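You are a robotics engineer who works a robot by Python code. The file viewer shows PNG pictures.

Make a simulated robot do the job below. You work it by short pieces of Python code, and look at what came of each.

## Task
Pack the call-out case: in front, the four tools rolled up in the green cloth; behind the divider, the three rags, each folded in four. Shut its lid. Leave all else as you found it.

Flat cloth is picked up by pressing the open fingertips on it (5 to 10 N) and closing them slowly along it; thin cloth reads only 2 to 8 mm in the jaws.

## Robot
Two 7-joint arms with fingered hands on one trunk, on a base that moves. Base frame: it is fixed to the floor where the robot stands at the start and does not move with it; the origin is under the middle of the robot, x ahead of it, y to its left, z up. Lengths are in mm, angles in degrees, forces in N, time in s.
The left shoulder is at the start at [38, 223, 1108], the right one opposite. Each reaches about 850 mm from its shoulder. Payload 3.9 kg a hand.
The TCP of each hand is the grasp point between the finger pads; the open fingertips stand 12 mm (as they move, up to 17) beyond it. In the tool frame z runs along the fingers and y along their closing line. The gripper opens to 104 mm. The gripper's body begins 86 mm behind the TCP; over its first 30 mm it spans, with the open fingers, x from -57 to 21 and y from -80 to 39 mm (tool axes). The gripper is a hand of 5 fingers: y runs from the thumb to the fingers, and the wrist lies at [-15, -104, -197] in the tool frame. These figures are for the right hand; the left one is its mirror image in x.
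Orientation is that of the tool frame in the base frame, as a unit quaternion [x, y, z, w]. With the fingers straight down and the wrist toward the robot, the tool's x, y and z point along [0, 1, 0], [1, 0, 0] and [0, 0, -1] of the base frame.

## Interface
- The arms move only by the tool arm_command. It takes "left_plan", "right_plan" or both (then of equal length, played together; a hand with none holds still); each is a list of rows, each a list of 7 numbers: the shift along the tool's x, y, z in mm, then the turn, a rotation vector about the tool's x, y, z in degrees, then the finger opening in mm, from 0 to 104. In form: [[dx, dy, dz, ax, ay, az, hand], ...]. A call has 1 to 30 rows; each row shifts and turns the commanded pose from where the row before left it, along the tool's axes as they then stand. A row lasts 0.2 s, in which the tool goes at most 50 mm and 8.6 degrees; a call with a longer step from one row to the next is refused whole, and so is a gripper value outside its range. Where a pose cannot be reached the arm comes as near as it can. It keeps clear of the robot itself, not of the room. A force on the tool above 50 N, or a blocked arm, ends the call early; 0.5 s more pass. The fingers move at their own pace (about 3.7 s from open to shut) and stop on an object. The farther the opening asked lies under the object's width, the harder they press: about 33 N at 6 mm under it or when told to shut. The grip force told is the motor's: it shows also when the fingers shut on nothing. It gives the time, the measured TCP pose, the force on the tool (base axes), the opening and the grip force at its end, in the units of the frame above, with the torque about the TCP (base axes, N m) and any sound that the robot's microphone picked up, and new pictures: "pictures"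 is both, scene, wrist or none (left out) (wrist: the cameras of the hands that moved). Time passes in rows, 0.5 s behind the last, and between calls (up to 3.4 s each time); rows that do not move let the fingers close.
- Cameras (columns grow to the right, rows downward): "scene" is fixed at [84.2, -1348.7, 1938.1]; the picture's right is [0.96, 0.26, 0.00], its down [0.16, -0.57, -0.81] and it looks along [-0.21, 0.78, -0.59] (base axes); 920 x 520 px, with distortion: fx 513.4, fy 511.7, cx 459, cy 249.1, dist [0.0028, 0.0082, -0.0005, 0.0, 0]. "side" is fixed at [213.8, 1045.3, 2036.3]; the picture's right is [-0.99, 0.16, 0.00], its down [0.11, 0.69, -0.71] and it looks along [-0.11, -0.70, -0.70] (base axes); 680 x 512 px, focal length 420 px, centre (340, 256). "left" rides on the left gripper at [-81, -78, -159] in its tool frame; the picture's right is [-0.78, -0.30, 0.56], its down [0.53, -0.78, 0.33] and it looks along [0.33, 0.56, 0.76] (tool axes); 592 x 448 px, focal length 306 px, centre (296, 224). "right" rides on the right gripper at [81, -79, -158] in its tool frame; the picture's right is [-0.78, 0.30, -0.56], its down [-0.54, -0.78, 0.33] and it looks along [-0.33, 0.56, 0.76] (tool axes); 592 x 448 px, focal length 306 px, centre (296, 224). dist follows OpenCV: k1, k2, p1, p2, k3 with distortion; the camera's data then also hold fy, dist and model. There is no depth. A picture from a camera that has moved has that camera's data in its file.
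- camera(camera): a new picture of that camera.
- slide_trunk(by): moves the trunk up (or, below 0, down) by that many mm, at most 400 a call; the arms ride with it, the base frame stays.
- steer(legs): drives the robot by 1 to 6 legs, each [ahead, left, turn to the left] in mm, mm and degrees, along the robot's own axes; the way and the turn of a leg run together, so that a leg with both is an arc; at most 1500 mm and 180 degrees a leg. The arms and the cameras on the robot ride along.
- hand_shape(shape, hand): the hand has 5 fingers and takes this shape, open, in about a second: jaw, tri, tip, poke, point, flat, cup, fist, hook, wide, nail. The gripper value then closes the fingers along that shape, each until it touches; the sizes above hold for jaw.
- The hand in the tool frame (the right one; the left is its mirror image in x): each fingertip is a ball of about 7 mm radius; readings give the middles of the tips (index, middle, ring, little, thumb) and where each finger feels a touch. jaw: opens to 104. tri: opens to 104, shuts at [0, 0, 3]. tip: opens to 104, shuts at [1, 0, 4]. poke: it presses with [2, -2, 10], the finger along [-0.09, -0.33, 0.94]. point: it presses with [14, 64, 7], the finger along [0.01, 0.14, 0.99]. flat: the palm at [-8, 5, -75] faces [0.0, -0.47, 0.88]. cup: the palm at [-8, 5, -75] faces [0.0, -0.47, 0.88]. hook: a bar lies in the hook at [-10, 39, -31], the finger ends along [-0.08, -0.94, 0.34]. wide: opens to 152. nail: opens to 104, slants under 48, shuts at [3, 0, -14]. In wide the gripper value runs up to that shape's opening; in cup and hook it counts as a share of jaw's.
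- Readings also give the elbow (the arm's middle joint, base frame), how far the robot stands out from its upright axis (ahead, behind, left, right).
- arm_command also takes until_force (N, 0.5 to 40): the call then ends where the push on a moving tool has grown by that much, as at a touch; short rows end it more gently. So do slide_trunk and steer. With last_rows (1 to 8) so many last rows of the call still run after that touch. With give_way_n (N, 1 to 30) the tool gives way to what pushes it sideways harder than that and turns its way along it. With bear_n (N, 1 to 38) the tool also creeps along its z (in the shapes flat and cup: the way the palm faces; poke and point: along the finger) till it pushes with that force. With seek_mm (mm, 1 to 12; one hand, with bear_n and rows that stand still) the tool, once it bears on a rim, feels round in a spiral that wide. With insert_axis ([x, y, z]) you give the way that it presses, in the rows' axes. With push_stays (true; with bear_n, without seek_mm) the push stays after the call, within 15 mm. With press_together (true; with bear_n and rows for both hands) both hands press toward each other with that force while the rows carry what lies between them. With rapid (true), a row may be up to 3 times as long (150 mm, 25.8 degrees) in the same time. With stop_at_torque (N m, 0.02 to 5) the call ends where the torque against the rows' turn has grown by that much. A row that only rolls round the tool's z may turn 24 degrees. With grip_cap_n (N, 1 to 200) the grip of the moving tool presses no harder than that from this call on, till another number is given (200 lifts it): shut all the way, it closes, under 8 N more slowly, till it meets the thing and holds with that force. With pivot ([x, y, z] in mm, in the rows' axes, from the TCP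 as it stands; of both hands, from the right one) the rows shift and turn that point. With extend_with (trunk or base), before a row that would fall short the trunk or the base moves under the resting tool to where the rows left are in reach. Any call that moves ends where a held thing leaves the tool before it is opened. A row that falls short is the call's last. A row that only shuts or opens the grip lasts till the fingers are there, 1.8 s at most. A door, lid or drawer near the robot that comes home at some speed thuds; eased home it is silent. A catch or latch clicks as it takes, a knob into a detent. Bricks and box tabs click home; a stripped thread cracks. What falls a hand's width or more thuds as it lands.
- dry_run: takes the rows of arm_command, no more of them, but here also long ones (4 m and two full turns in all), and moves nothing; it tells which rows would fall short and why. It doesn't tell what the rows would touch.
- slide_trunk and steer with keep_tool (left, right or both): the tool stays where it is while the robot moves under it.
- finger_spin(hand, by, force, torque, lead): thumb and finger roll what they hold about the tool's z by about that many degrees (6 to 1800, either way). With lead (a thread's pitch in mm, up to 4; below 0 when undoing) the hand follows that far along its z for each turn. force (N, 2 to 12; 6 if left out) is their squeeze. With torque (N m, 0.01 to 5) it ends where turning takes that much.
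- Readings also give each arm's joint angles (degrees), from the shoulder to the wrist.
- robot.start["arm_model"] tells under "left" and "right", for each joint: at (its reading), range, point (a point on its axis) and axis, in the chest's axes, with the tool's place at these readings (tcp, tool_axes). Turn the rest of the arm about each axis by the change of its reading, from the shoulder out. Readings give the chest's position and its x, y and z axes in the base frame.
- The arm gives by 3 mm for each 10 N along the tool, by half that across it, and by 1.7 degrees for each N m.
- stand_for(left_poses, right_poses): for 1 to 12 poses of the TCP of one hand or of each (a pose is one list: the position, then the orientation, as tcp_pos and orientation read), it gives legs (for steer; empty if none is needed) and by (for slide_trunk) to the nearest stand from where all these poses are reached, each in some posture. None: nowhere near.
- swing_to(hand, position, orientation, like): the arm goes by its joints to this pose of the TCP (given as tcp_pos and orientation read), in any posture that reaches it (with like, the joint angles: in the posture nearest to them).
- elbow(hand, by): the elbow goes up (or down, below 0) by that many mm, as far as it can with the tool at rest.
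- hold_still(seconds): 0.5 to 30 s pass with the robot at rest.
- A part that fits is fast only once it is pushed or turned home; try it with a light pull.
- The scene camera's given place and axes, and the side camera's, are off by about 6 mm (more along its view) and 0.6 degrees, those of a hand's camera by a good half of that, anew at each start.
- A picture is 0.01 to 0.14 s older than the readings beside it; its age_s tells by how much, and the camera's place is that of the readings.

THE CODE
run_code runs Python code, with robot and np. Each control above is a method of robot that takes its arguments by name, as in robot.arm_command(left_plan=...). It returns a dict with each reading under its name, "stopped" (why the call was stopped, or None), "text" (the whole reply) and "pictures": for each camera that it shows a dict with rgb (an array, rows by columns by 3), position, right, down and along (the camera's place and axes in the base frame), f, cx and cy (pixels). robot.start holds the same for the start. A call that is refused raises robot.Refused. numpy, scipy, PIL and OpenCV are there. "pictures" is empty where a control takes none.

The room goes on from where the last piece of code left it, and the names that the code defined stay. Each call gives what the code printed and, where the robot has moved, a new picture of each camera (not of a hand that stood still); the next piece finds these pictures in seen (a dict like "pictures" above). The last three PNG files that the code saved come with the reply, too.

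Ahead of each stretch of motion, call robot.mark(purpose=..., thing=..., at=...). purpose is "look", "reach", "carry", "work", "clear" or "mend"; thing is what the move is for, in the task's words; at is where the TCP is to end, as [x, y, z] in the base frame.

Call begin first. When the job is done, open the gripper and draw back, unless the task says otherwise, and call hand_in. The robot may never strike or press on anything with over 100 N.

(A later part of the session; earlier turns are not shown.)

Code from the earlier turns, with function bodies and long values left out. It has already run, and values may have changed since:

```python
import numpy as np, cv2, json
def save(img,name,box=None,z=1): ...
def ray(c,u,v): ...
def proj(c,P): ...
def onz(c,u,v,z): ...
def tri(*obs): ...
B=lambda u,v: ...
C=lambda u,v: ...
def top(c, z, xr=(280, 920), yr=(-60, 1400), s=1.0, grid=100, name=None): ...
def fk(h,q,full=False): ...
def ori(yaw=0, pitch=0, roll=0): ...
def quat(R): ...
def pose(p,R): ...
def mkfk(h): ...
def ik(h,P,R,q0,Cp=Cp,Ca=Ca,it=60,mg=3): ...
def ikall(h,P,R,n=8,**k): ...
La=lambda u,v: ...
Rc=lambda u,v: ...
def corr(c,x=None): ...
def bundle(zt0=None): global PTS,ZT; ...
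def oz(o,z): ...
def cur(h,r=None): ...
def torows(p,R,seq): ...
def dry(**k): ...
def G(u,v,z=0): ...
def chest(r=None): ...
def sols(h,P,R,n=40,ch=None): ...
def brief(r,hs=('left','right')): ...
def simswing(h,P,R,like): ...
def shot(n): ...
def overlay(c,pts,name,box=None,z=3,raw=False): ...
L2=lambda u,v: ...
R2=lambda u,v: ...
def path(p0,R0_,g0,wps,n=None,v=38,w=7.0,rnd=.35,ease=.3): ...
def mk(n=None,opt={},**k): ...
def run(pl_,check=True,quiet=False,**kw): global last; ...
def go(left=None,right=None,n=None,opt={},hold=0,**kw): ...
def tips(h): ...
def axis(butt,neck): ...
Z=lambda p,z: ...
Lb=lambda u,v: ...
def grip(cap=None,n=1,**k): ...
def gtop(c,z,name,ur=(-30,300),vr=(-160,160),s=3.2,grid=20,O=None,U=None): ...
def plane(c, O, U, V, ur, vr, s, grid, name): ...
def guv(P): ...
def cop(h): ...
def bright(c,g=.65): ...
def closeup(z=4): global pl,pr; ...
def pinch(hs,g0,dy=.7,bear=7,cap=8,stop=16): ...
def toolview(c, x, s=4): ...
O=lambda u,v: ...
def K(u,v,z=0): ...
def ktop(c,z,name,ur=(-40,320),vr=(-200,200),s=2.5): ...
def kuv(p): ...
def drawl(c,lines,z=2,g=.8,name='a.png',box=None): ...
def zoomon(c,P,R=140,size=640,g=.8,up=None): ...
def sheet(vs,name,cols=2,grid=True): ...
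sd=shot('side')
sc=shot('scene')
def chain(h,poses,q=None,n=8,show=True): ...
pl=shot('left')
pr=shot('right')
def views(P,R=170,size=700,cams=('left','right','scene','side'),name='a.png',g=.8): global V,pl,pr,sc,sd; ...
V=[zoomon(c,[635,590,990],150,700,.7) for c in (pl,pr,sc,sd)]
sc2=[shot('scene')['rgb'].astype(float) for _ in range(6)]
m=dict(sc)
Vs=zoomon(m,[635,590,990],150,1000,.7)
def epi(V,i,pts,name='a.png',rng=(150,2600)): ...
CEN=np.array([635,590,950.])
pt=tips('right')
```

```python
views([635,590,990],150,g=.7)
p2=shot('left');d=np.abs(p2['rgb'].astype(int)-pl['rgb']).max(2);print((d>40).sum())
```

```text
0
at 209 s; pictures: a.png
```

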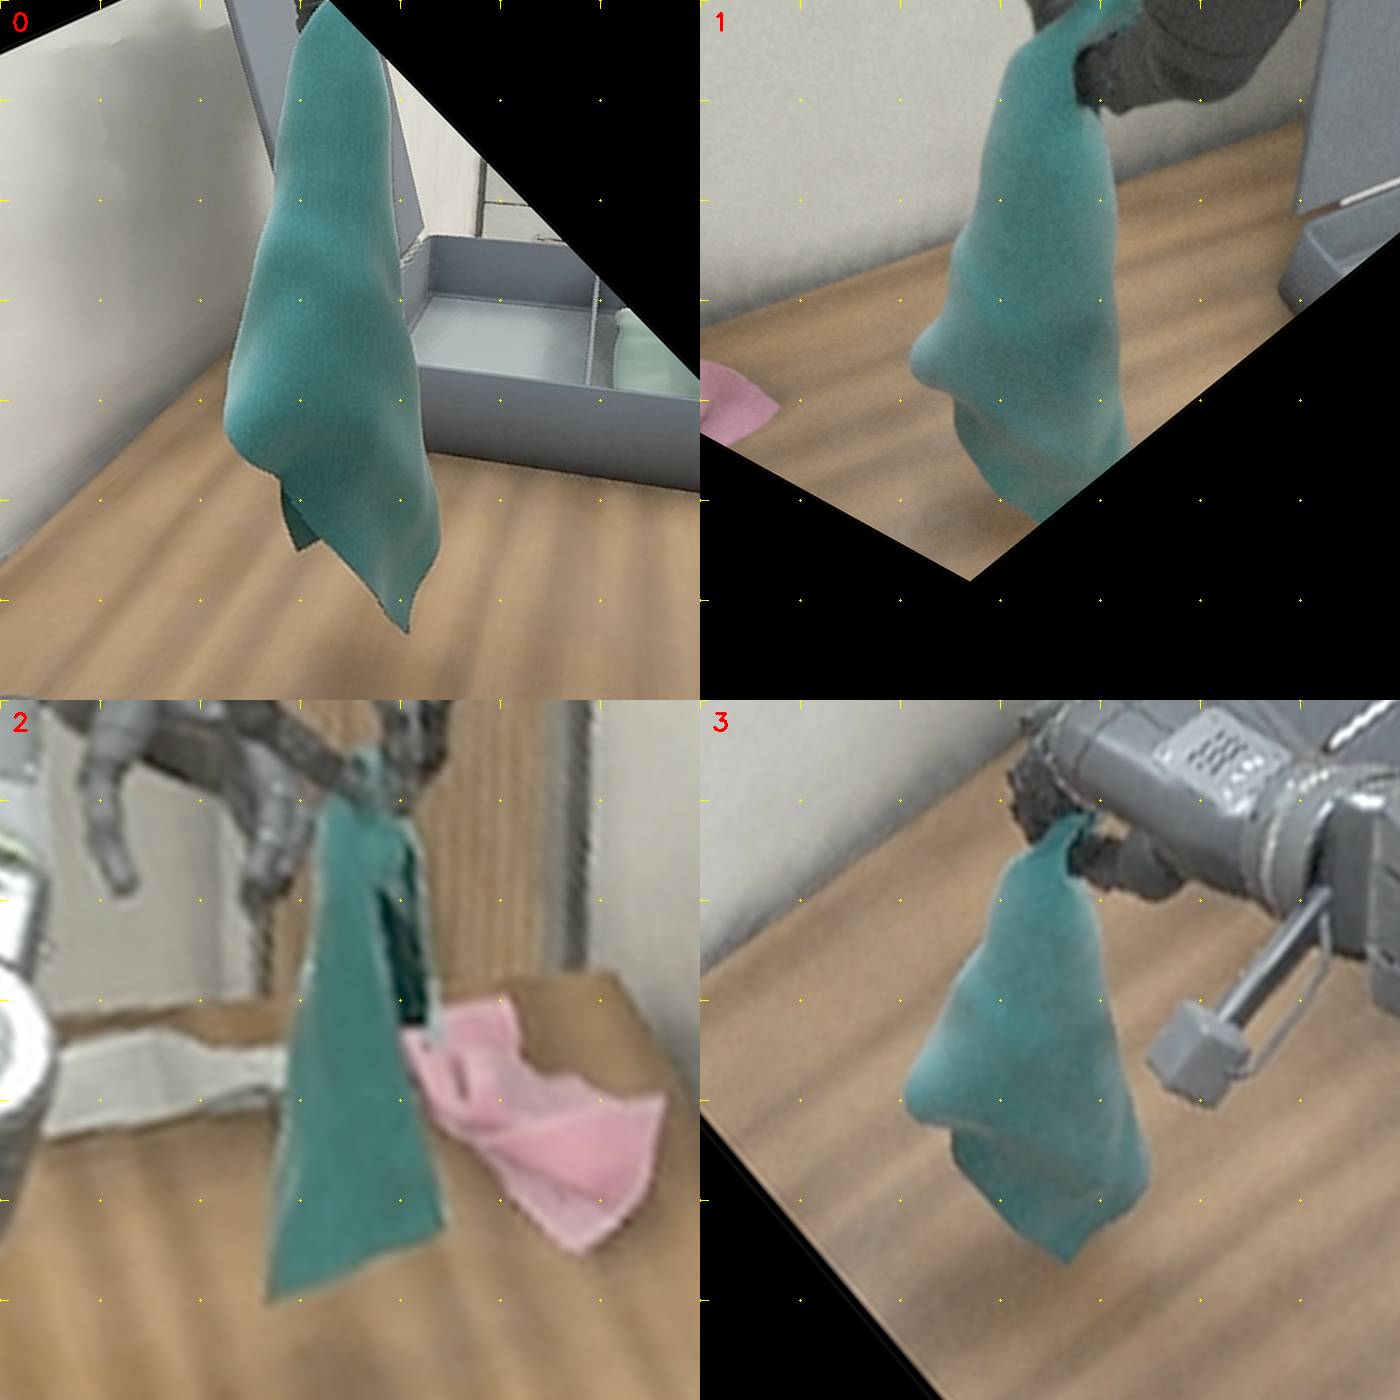

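```python
print('t3',tri((V[0],407,632),(V[3],368,565)),'t4',tri((V[0],300,551),(V[2],443,528)))
robot.mark(purpose='reach',thing='a second corner of the teal rag',at=[640,610,920])
go(right=[([620,570,1135],ori(72,20,0),0)],left=[([640,730,935],ori(-15,0,-80),46)],opt=dict(w=5.5,ease=.8),hold=3)
views([625,590,960],150,g=.7)
```

```text
t3 (array([603.2, 612.4, 860.2]), [0.1, 0.1]) t4 (array([668.5, 596.5, 890.5]), [11.7, 11.7])
t 213.9 stopped None
left [639.2 729.7 936.4] z [-0.25, -0.95, -0.18] y [0.97, -0.26, 0.0] F [0.1, -0.3, 0.5] w 45.6 gf 0.0 q [24.0, 30.0, -27.0, 77.0, 117.0, -47.0, -2.0]
right [ 619.9  569.3 1135.3] z [0.1, 0.33, -0.94] y [0.29, 0.89, 0.34] F [-0.7, 0.5, -0.5] w 8.4 gf 8.1 q [68.0, 38.0, -49.0, 93.0, 101.0, -67.0, -31.0]
   right joints allow a turn about the tool's z of [220.0, -140.0]
   left_mean force [0.09, -0.1, 0.37]
   right_mean force [-0.6, 0.35, -0.6]
   left joints allow a turn about the tool's z of [60.0, -140.0]
at 214 s; pictures: scene, right, left, side, a.png
```

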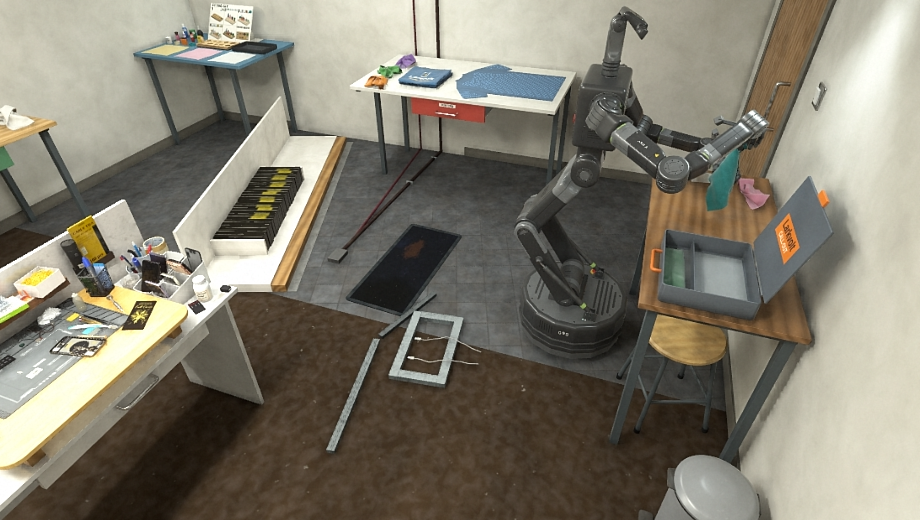

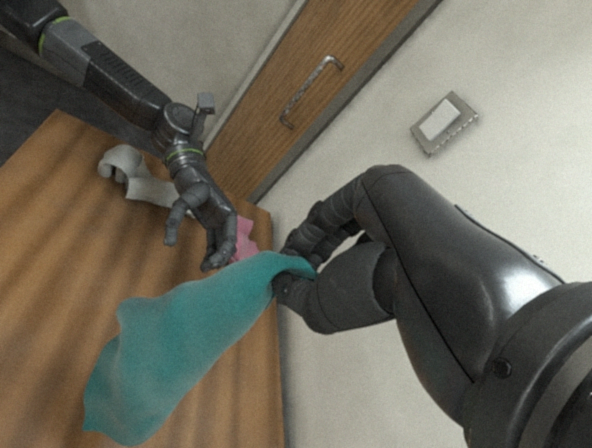

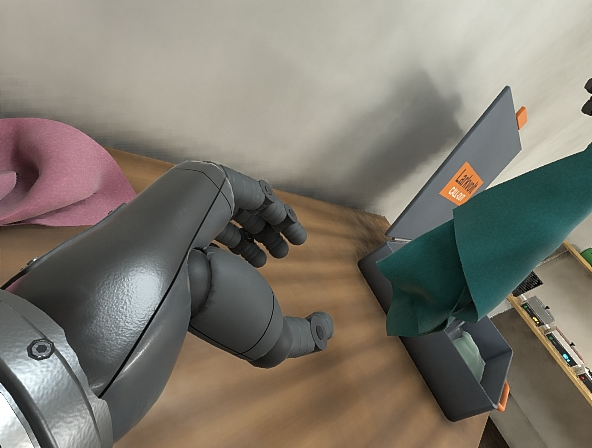

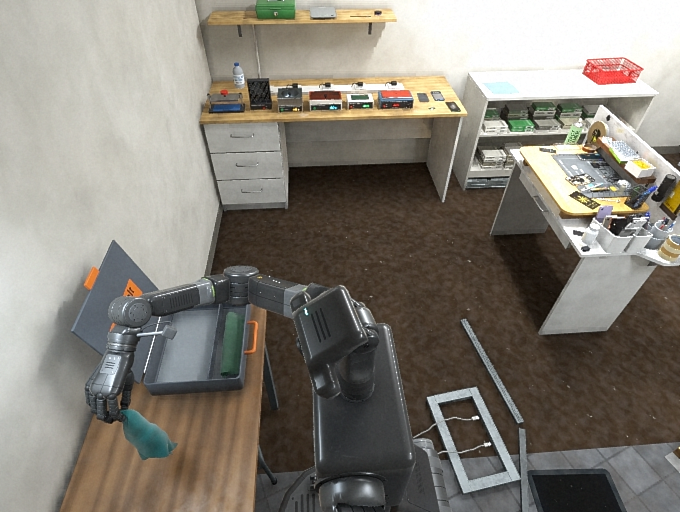

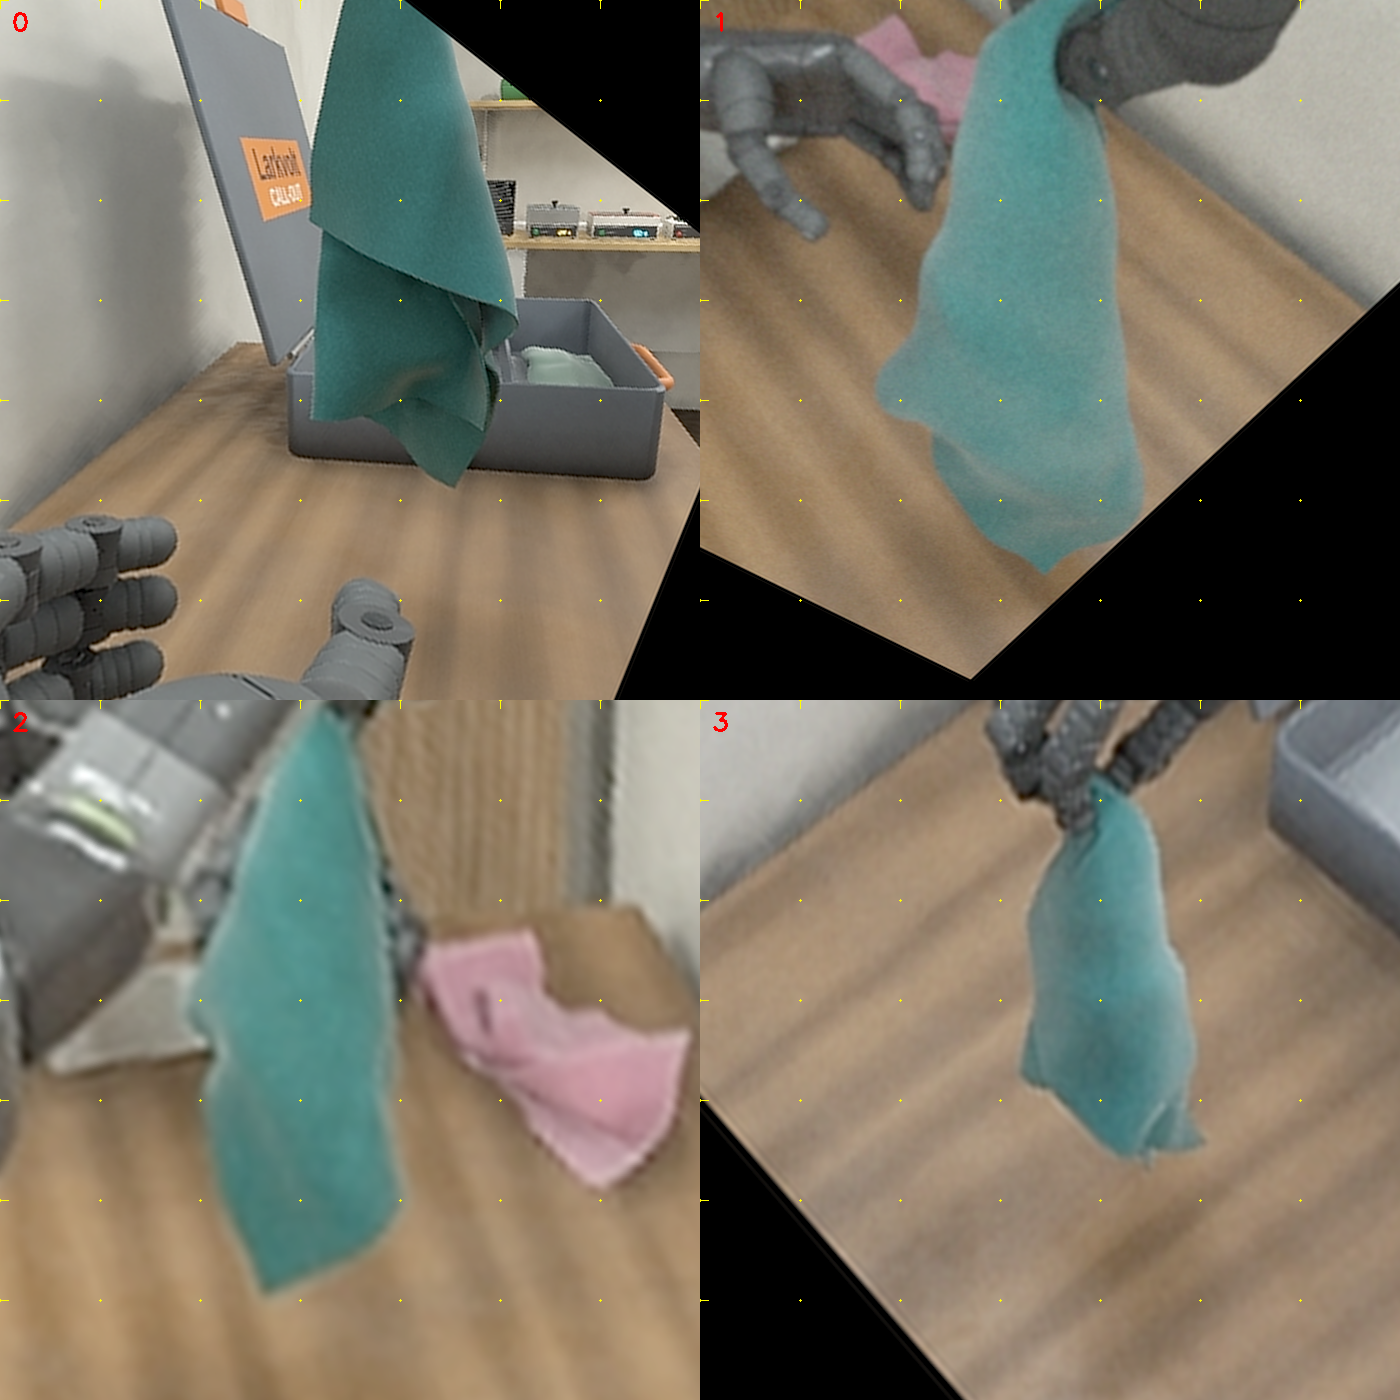

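```python
print('t4',tri((V[0],312,419),(V[3],322,378)),'t3',tri((V[0],456,488),(V[3],506,445),(V[1],345,573),(V[2],268,595)))
print('t1',tri((V[0],310,220),(V[3],328,215)))
views([605,590,950],110,g=.6,name='b.png')
CEN=np.array([605,590,950.])
```

```text
t4 (array([639. , 595.2, 929.1]), [2.3, 2.3]) t3 (array([573. , 541.9, 872.9]), [0.9, 1.0, 2.3, 2.3])
t1 (array([ 648.8,  571.5, 1015. ]), [5.0, 5.0])
at 214 s; pictures: b.png
```

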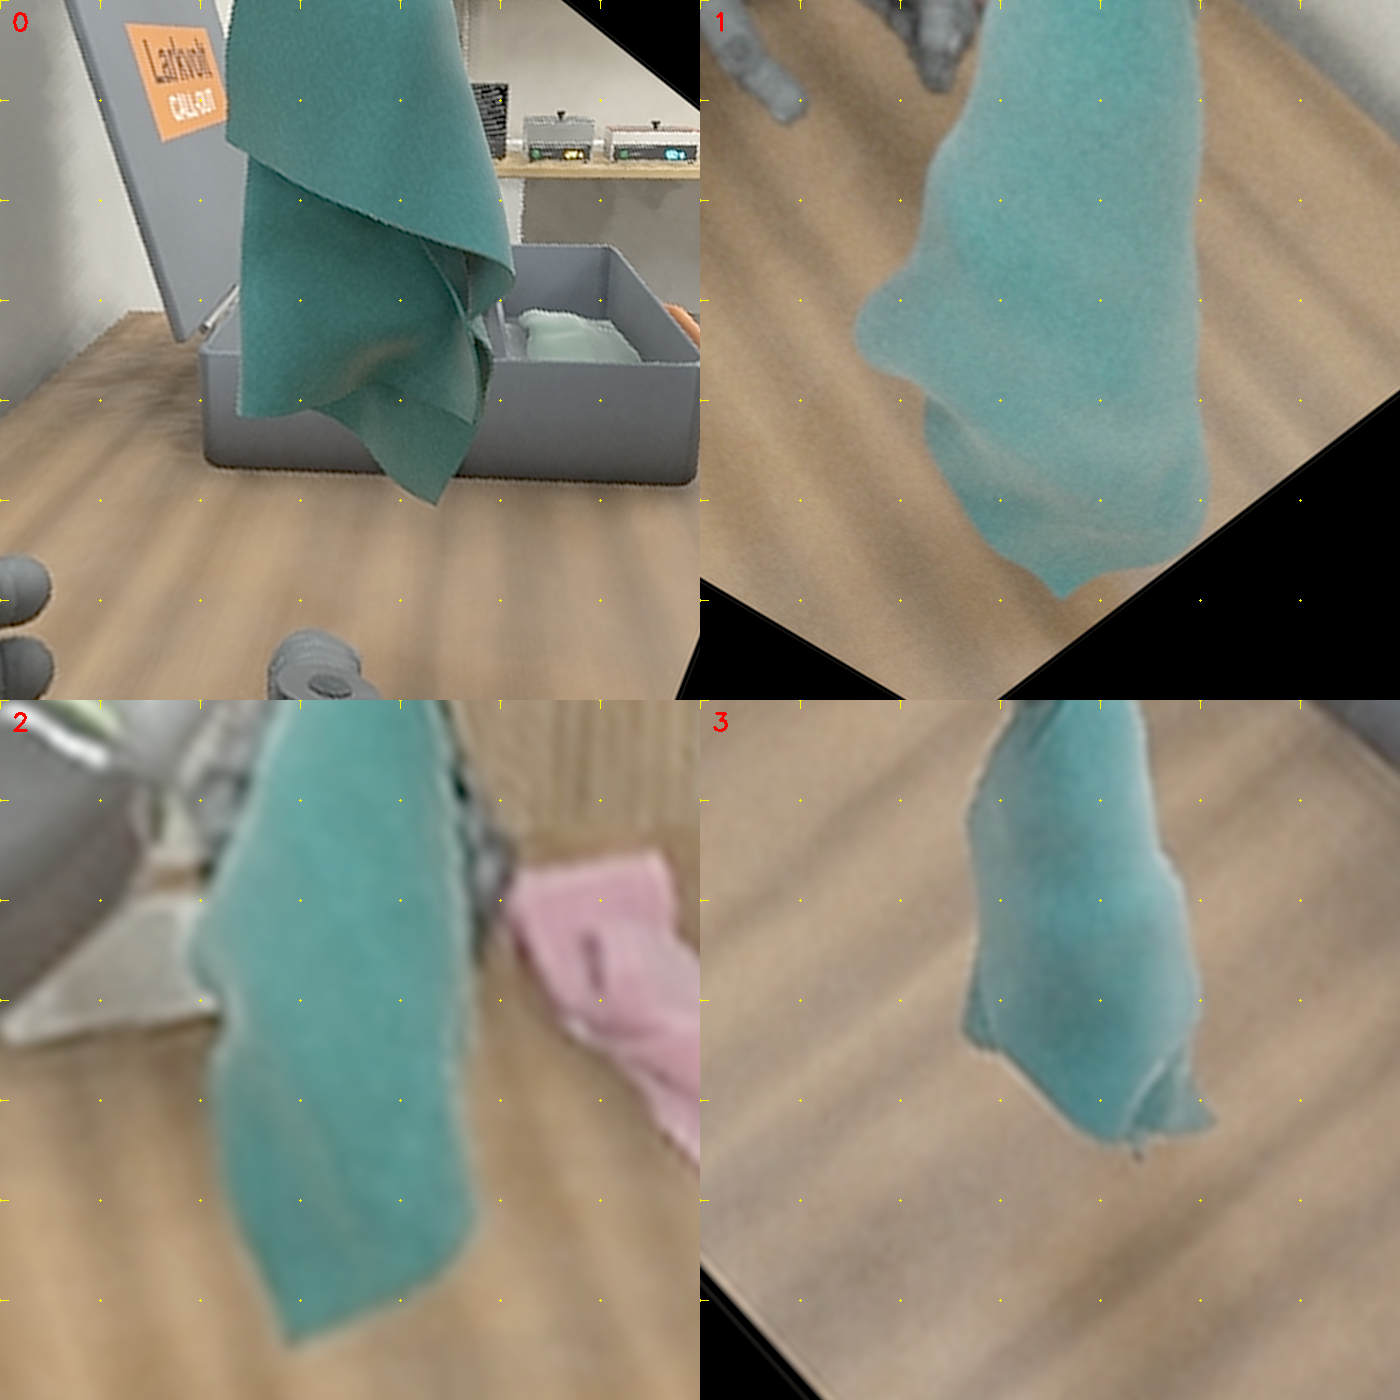

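```python
def avg(n,k=6):
    c=shot(n);c['rgb']=np.mean([c['rgb'].astype(float)]+[shot(n)['rgb'].astype(float) for _ in range(k-1)],0).round().astype(np.uint8);return c
pl=avg('left');sd=avg('side')
def enh(v,lo=1,hi=99.5,mask=None):
    g=cv2.cvtColor(v['rgb'],cv2.COLOR_RGB2LAB);g[...,0]=cv2.createCLAHE(4,(4,4)).apply(g[...,0]);return dict(v,rgb=cv2.cvtColor(g,cv2.COLOR_LAB2RGB))
W=[enh(zoomon(pl,[605,585,945],85,1000,.6)),enh(zoomon(sd,[605,585,945],85,1000,.8))]
sheet(W,'a.png')
```

```text
at 214 s; pictures: a.png
```

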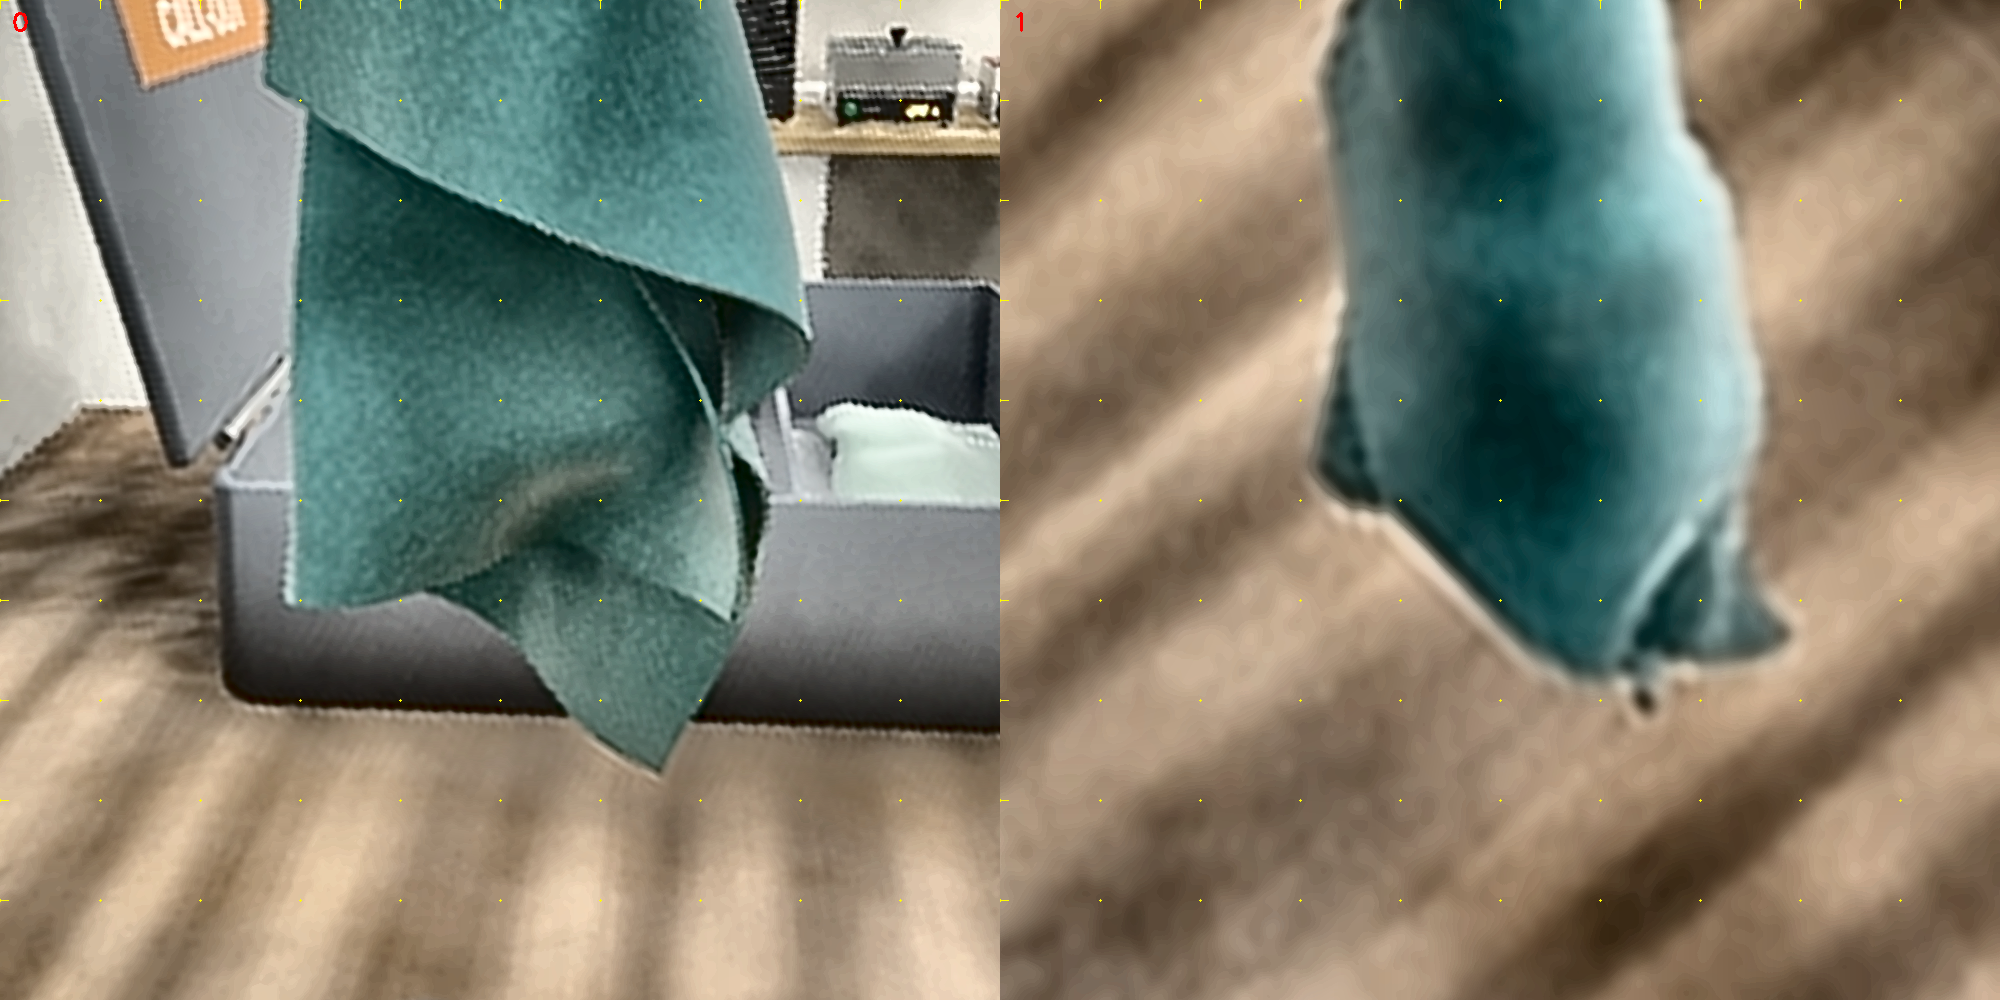

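```python
t4,e=tri((W[0],732,620),(W[1],645,708));print(t4,e)
print('t3',tri((W[0],660,775),(W[1],792,635)))
print('pleat',tri((W[0],290,602),(W[1],312,465)))
print(cur('right')[0], np.linalg.norm(t4-cur('right')[0]))
for yw in (-15,0,15,30):
    chain('left',[([620,680,935],ori(yw,0,-80)),([620,610,935],ori(yw,0,-80))])
for yw in (0,15,30,45):
    chain('left',[([620,680,935],ori(yw,0,-60)),([620,610,935],ori(yw,0,-60))])
```

```text
[566.1 592.4 926.5] [0.5, 0.5]
t3 (array([573.1, 541.5, 872.2]), [0.1, 0.1])
pleat (array([640. , 594.1, 929.7]), [0.2, 0.2])
[ 619.9  569.3 1135.3] 216.82860257286296
left [620. 680. 935.] q [22.0, 27.0, -31.0, 82.0, 112.0, -41.0, 2.0] err 0.1 elbow [ 297. 1026.  976.] wrist [570. 897. 954.]
left [620. 610. 935.] q [26.0, 21.0, -37.0, 80.0, 106.0, -34.0, 6.0] err 0.1 elbow [315. 990. 971.] wrist [570. 827. 954.]
left [620. 680. 935.] q [16.0, 31.0, -36.0, 94.0, 100.0, -17.0, 18.0] err 0.1 elbow [ 268. 1050.  976.] wrist [516. 877. 954.]
left [620. 610. 935.] q [21.0, 25.0, -44.0, 92.0, 75.0, -12.0, 41.0] err 0.3 elbow [ 293. 1012.  968.] wrist [516. 807. 954.]
left [620. 680. 935.] q [3.0, 16.0, -21.0, 102.0, 47.0, -19.0, 53.0] err 0.2 elbow [199. 980. 930.] wrist [468. 843. 954.]
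left [620. 610. 935.] q [4.0, 3.0, -21.0, 99.0, 36.0, -21.0, 53.0] err 0.2 elbow [198. 906. 919.] wrist [468. 773. 954.]
left [620. 680. 935.] q [-7.0, -6.0, -9.0, 106.0, 24.0, -21.0, 54.0] err 0.3 elbow [137. 863. 920.] wrist [431. 798. 954.]
left [620. 610. 935.] q [-6.0, -17.0, -12.0, 101.0, 15.0, -19.0, 51.0] err 0.2 elbow [137. 799. 933.] wrist [431. 728. 955.]
left [620. 680. 935.] q [23.0, 35.0, -40.0, 103.0, 48.0, -31.0, 64.0] err 0.2 elbow [ 294. 1064.  996.] wrist [ 516.  858. 1021.]
left [620. 610. 935.] q [24.0, 23.0, -41.0, 100.0, 35.0, -36.0, 68.0] err 0.1 elbow [ 305. 1001.  970.] wrist [ 516.  788. 1021.]
left [620. 680. 935.] q [10.0, 21.0, -27.0, 111.0, 18.0, -42.0, 77.0] err 0.2 elbow [ 239. 1001.  944.] wrist [ 473.  825. 1021.]
left [620. 610. 935.] q [12.0, 10.0, -31.0, 106.0, 8.0, -45.0, 79.0] err 0.2 elbow [247. 936. 931.] wrist [ 473.  755. 1021.]
left [620. 680. 935.] q [2.0, 4.0, -21.0, 114.0, -6.0, -48.0, 82.0] err 0.2 elbow [187. 914. 919.] wrist [ 440.  782. 1021.]
left [620. 610. 935.] q [3.0, -6.0, -26.0, 108.0, -17.0, -47.0, 83.0] err 0.2 elbow [191. 853. 922.] wrist [ 440.  712. 1021.]
left [620. 680. 935.] q [-6.0, -16.0, -16.0, 113.0, -30.0, -45.0, 82.0] err 0.2 elbow [139. 802. 932.] wrist [ 420.  732. 1021.]
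left [620. 610. 935.] q [-3.0, -20.0, -24.0, 105.0, -44.0, -46.0, 95.0] err 0.3 elbow [152. 778. 940.] wrist [ 420.  663. 1021.]
at 214 s; pictures: none, as the robot has not moved
```

```python
go(right=[([620,570,1135],ori(12,20,0),0)],left=[([628,680,945],ori(-8,0,-76),36)],opt=dict(w=5.5,ease=.9),hold=3)
pl=shot('left');save(bright(pl,.7)['rgb'],'b.png',(220,130,592,448),3)
```

```text
t 217.9 stopped None
left [628.8 680.5 945.3] z [-0.14, -0.96, -0.23] y [0.99, -0.14, -0.0] F [0.1, -0.2, 0.6] w 36.4 gf 0.1 q [23.0, 32.0, -36.0, 90.0, 103.0, -28.0, 15.0]
right [ 619.7  569.6 1135. ] z [0.33, 0.07, -0.94] y [0.92, 0.19, 0.34] F [-0.4, 0.3, -0.8] w 8.4 gf 8.4 q [71.0, 35.0, -59.0, 121.0, 36.0, -84.0, 55.0]
   right joints allow a turn about the tool's z of [110.0, -220.0]
   left_mean force [0.14, -0.08, 0.41]
   right_mean force [-0.26, 0.13, -0.61]
   left joints allow a turn about the tool's z of [90.0, 0.0]
at 218 s; pictures: scene, right, left, side, b.png
```

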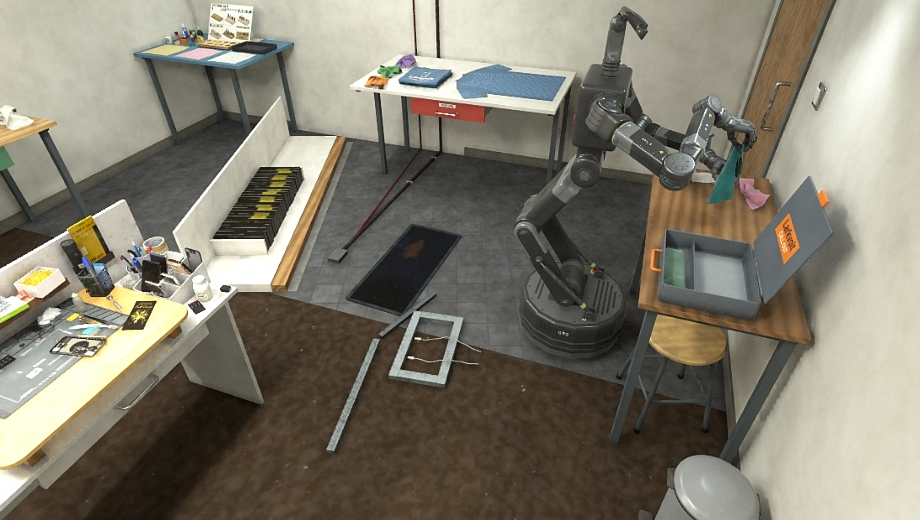

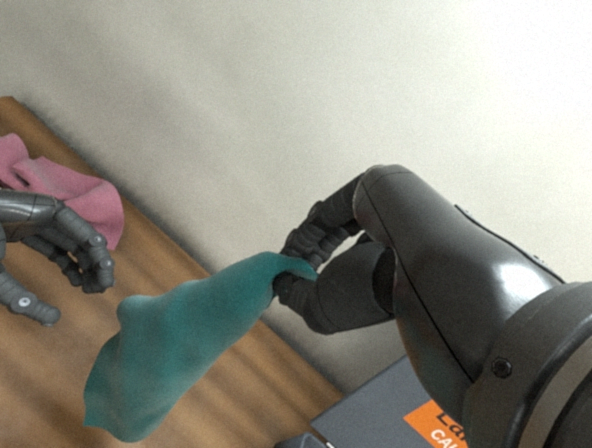

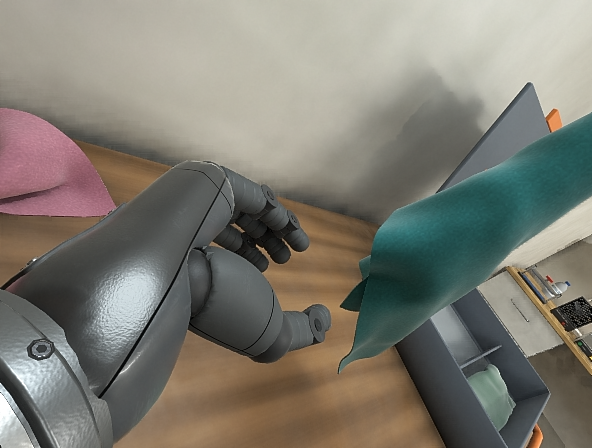

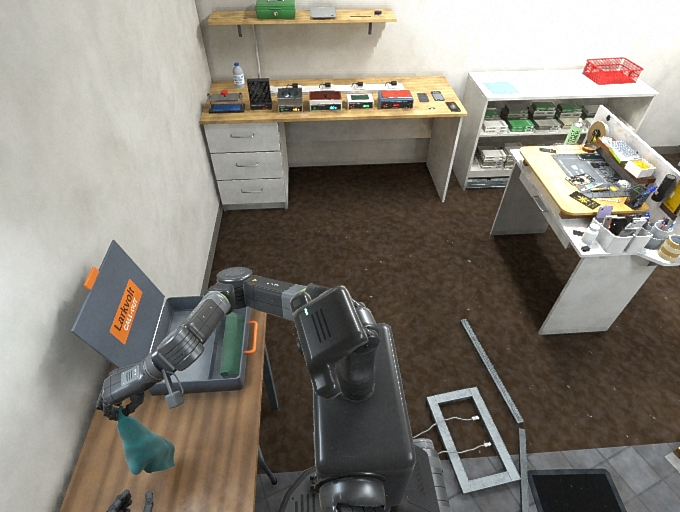

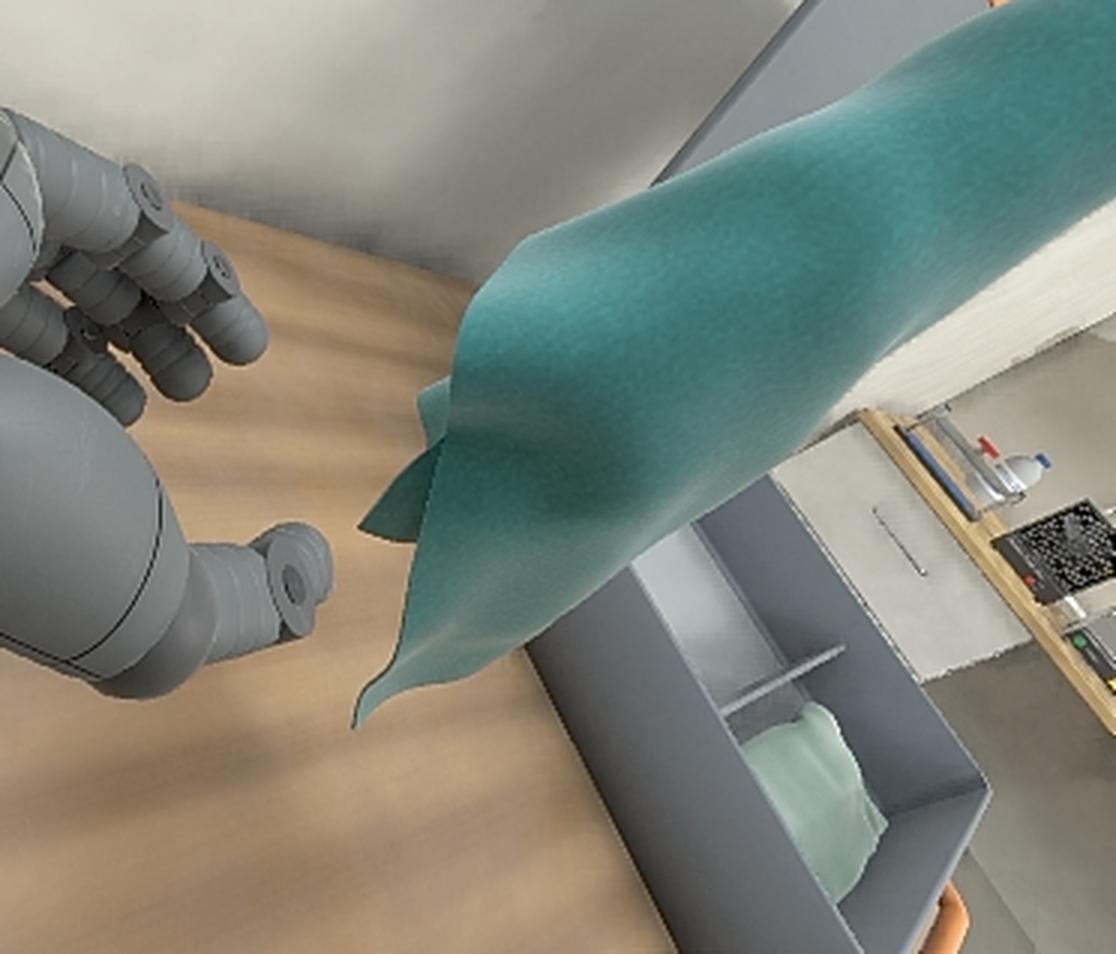

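```python
def views2(P,R=90,size=700,cams=('left','right','scene','side'),name='a.png',g=.7,k=4):
    global V,CEN,CAM
    CAM={c:avg(c,k) for c in cams};CEN=np.array(P,float)
    V=[enh(zoomon(CAM[c],P,R,size,g)) for c in cams];sheet(V,name)
views2([615,620,945],90)
```

```text
at 219 s; pictures: a.png
```

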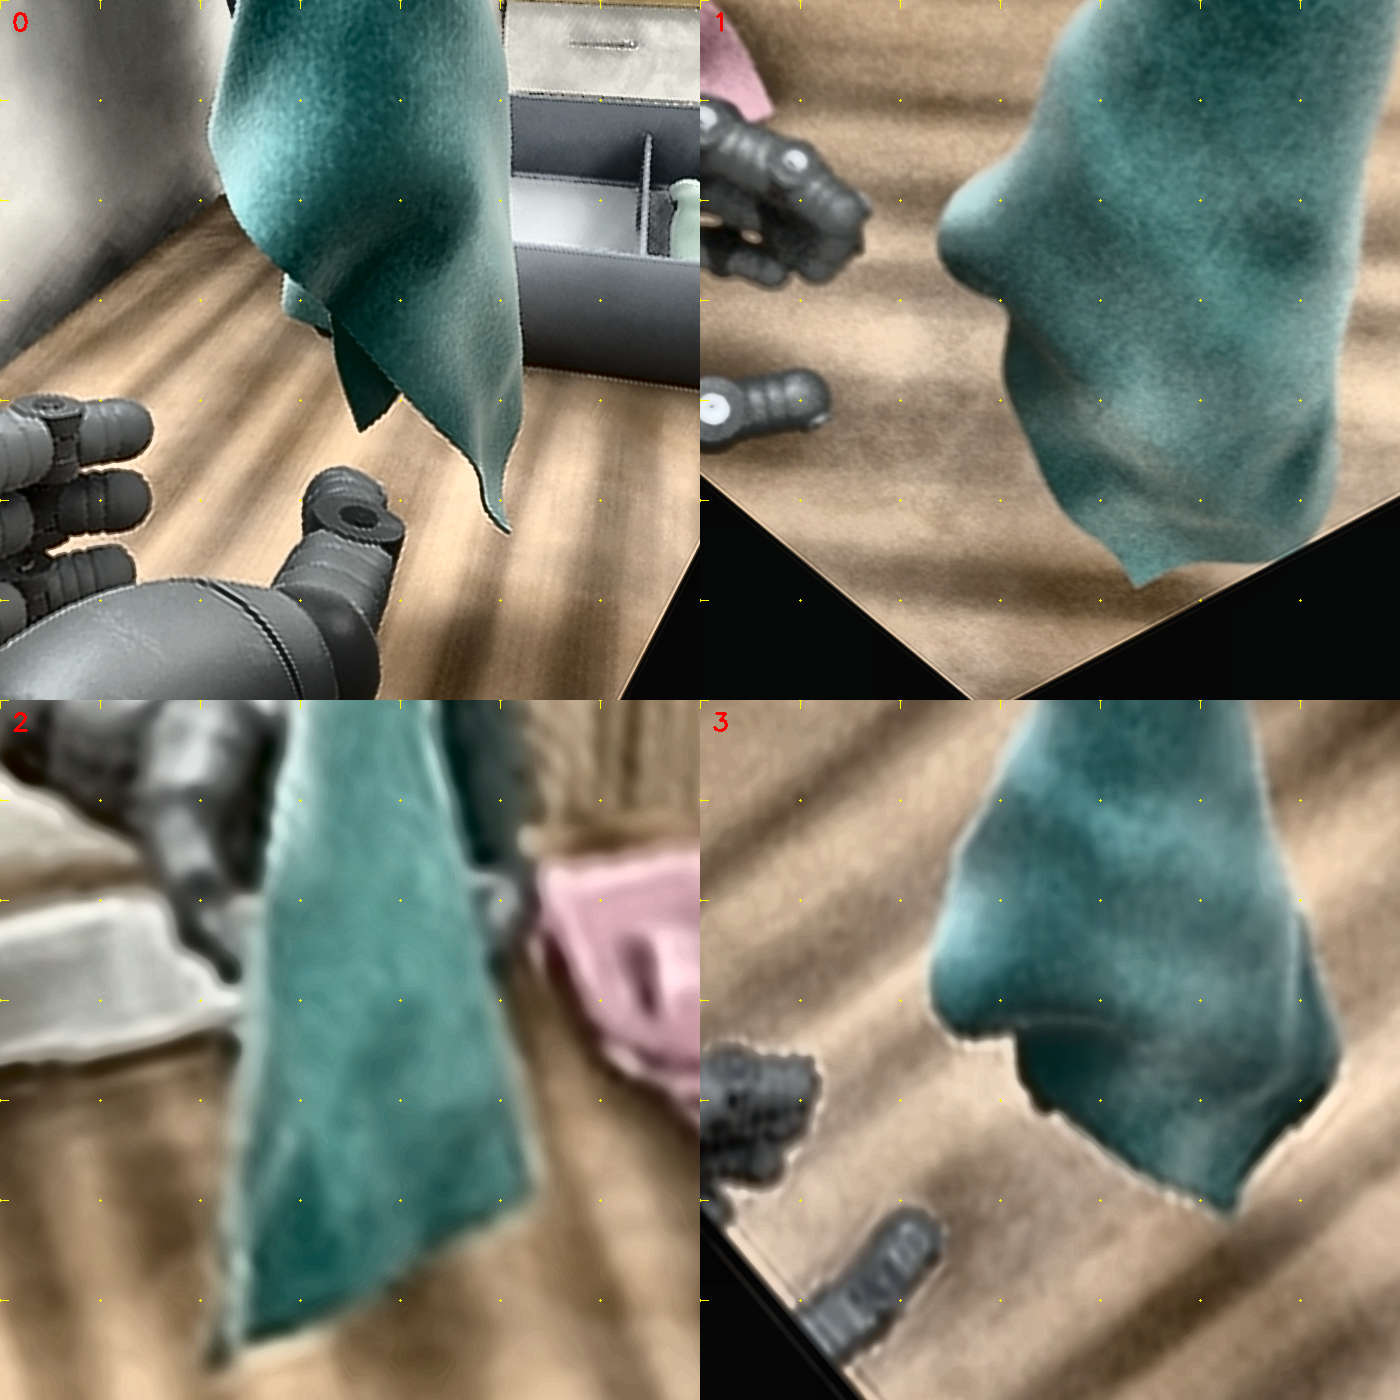

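```python
def match(va,pa,vb,pb,n=30):
    """3D points of polyline pa (view va) by polyline pb (view vb)"""
    pb=np.array(pb,float);Q=np.concatenate([np.linspace(pb[i],pb[i+1],n) for i in range(len(pb)-1)]);out=[]
    for a in pa:
        r=[tri((va,*a),(vb,*q)) for q in Q];i=int(np.argmin([x[1][0] for x in r]));out.append(r[i][0]);print(a,np.round(r[i][0]),r[i][1],np.round(Q[i]))
    return np.array(out)
t4,e=tri((V[0],360,431),(V[3],343,410));print(t4,e)
t3,e=tri((V[0],508,533),(V[3],528,518),(V[1],440,587));print(t3,e)
e0=[(215,150),(245,235),(290,280),(330,310),(365,350),(400,390),(440,430),(475,465),(508,533)]
E1=match(V[0],e0,V[1],[(270,175),(238,230),(250,275),(305,305),(303,370),(330,450),(360,515),(420,560),(440,587)])
E3=match(V[0],e0,V[3],[(232,270),(235,305),(265,335),(315,335),(320,370),(355,405),(450,475),(490,495),(528,518)])
p,R=cur('left');print('t4 in tool',R.T@(t4-p));print(np.round((E1-p)@R))
```

```text
[611.3 626.3 924.9] [0.3, 0.3]
[570.6 595.9 873. ] [0.2, 1.0, 0.8]
(215, 150) [638. 638. 999.] [3.2, 3.2] [270. 175.]
(245, 235) [633. 644. 984.] [0.0, 0.0] [247. 215.]
(290, 280) [624. 644. 974.] [0.1, 0.1] [249. 270.]
(330, 310) [618. 631. 962.] [0.1, 0.1] [305. 314.]
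(365, 350) [609. 632. 952.] [0.0, 0.0] [303. 363.]
(400, 390) [600. 629. 940.] [0.0, 0.0] [317. 411.]
(440, 430) [590. 624. 927.] [0.1, 0.1] [337. 466.]
(475, 465) [581. 619. 913.] [0.1, 0.1] [359. 513.]
(508, 533) [570. 596. 873.] [0.0, 0.0] [439. 586.]
(215, 150) [ 634.  647. 1003.] [3.8, 3.8] [232. 270.]
(245, 235) [634. 642. 984.] [0.0, 0.0] [234. 288.]
(290, 280) [624. 643. 974.] [0.1, 0.1] [262. 332.]
(330, 310) [618. 630. 961.] [0.0, 0.0] [316. 339.]
(365, 350) [609. 633. 953.] [0.1, 0.1] [333. 383.]
(400, 390) [601. 629. 940.] [0.1, 0.1] [368. 415.]
(440, 430) [591. 622. 925.] [0.1, 0.1] [414. 448.]
(475, 465) [581. 615. 911.] [0.0, 0.0] [457. 478.]
(508, 533) [571. 597. 874.] [0.3, 0.3] [528. 518.]
t4 in tool [ 6.9 -9.6 59.3]
[[-62.  15.  27.]
 [-46.  10.  26.]
 [-37.  -0.  29.]
 [-27.  -4.  45.]
 [-18. -13.  48.]
 [ -8. -21.  55.]
 [  4. -30.  64.]
 [ 16. -38.  73.]
 [ 49. -46. 107.]]
at 219 s; pictures: none, as the robot has not moved
```

```python
RL=ori(-8,0,-76)
robot.mark(purpose='reach',thing='a second corner of the teal rag',at=[616,609,939])
go(left=[([631.5,648,930],RL,36),([629.5,626,931],RL,36),([630.5,607.5,939],RL,36)],opt=dict(v=13))
print(tips('left'))
views2([615,615,940],60,cams=('left','side'),k=2)
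save(bright(CAM['left'],.7)['rgb'],'b.png',(220,170,440,400),4)
```

```text
t 221.0 stopped None
left [630.2 606.6 938.6] z [-0.14, -0.96, -0.24] y [0.99, -0.14, -0.0] F [0.2, 0.0, 0.1] w 36.4 gf 0.1 q [28.0, 25.0, -45.0, 87.0, 90.0, -22.0, 26.0]
   left joints allow a turn about the tool's z of [0.0, 0.0]
[[654.  597.7 943.9]
 [654.6 602.7 927.1]
 [657.  609.1 912. ]
 [660.8 624.3 899.3]
 [604.1 607.4 937.9]]
at 221 s; pictures: scene, left, side, a.png, b.png
```

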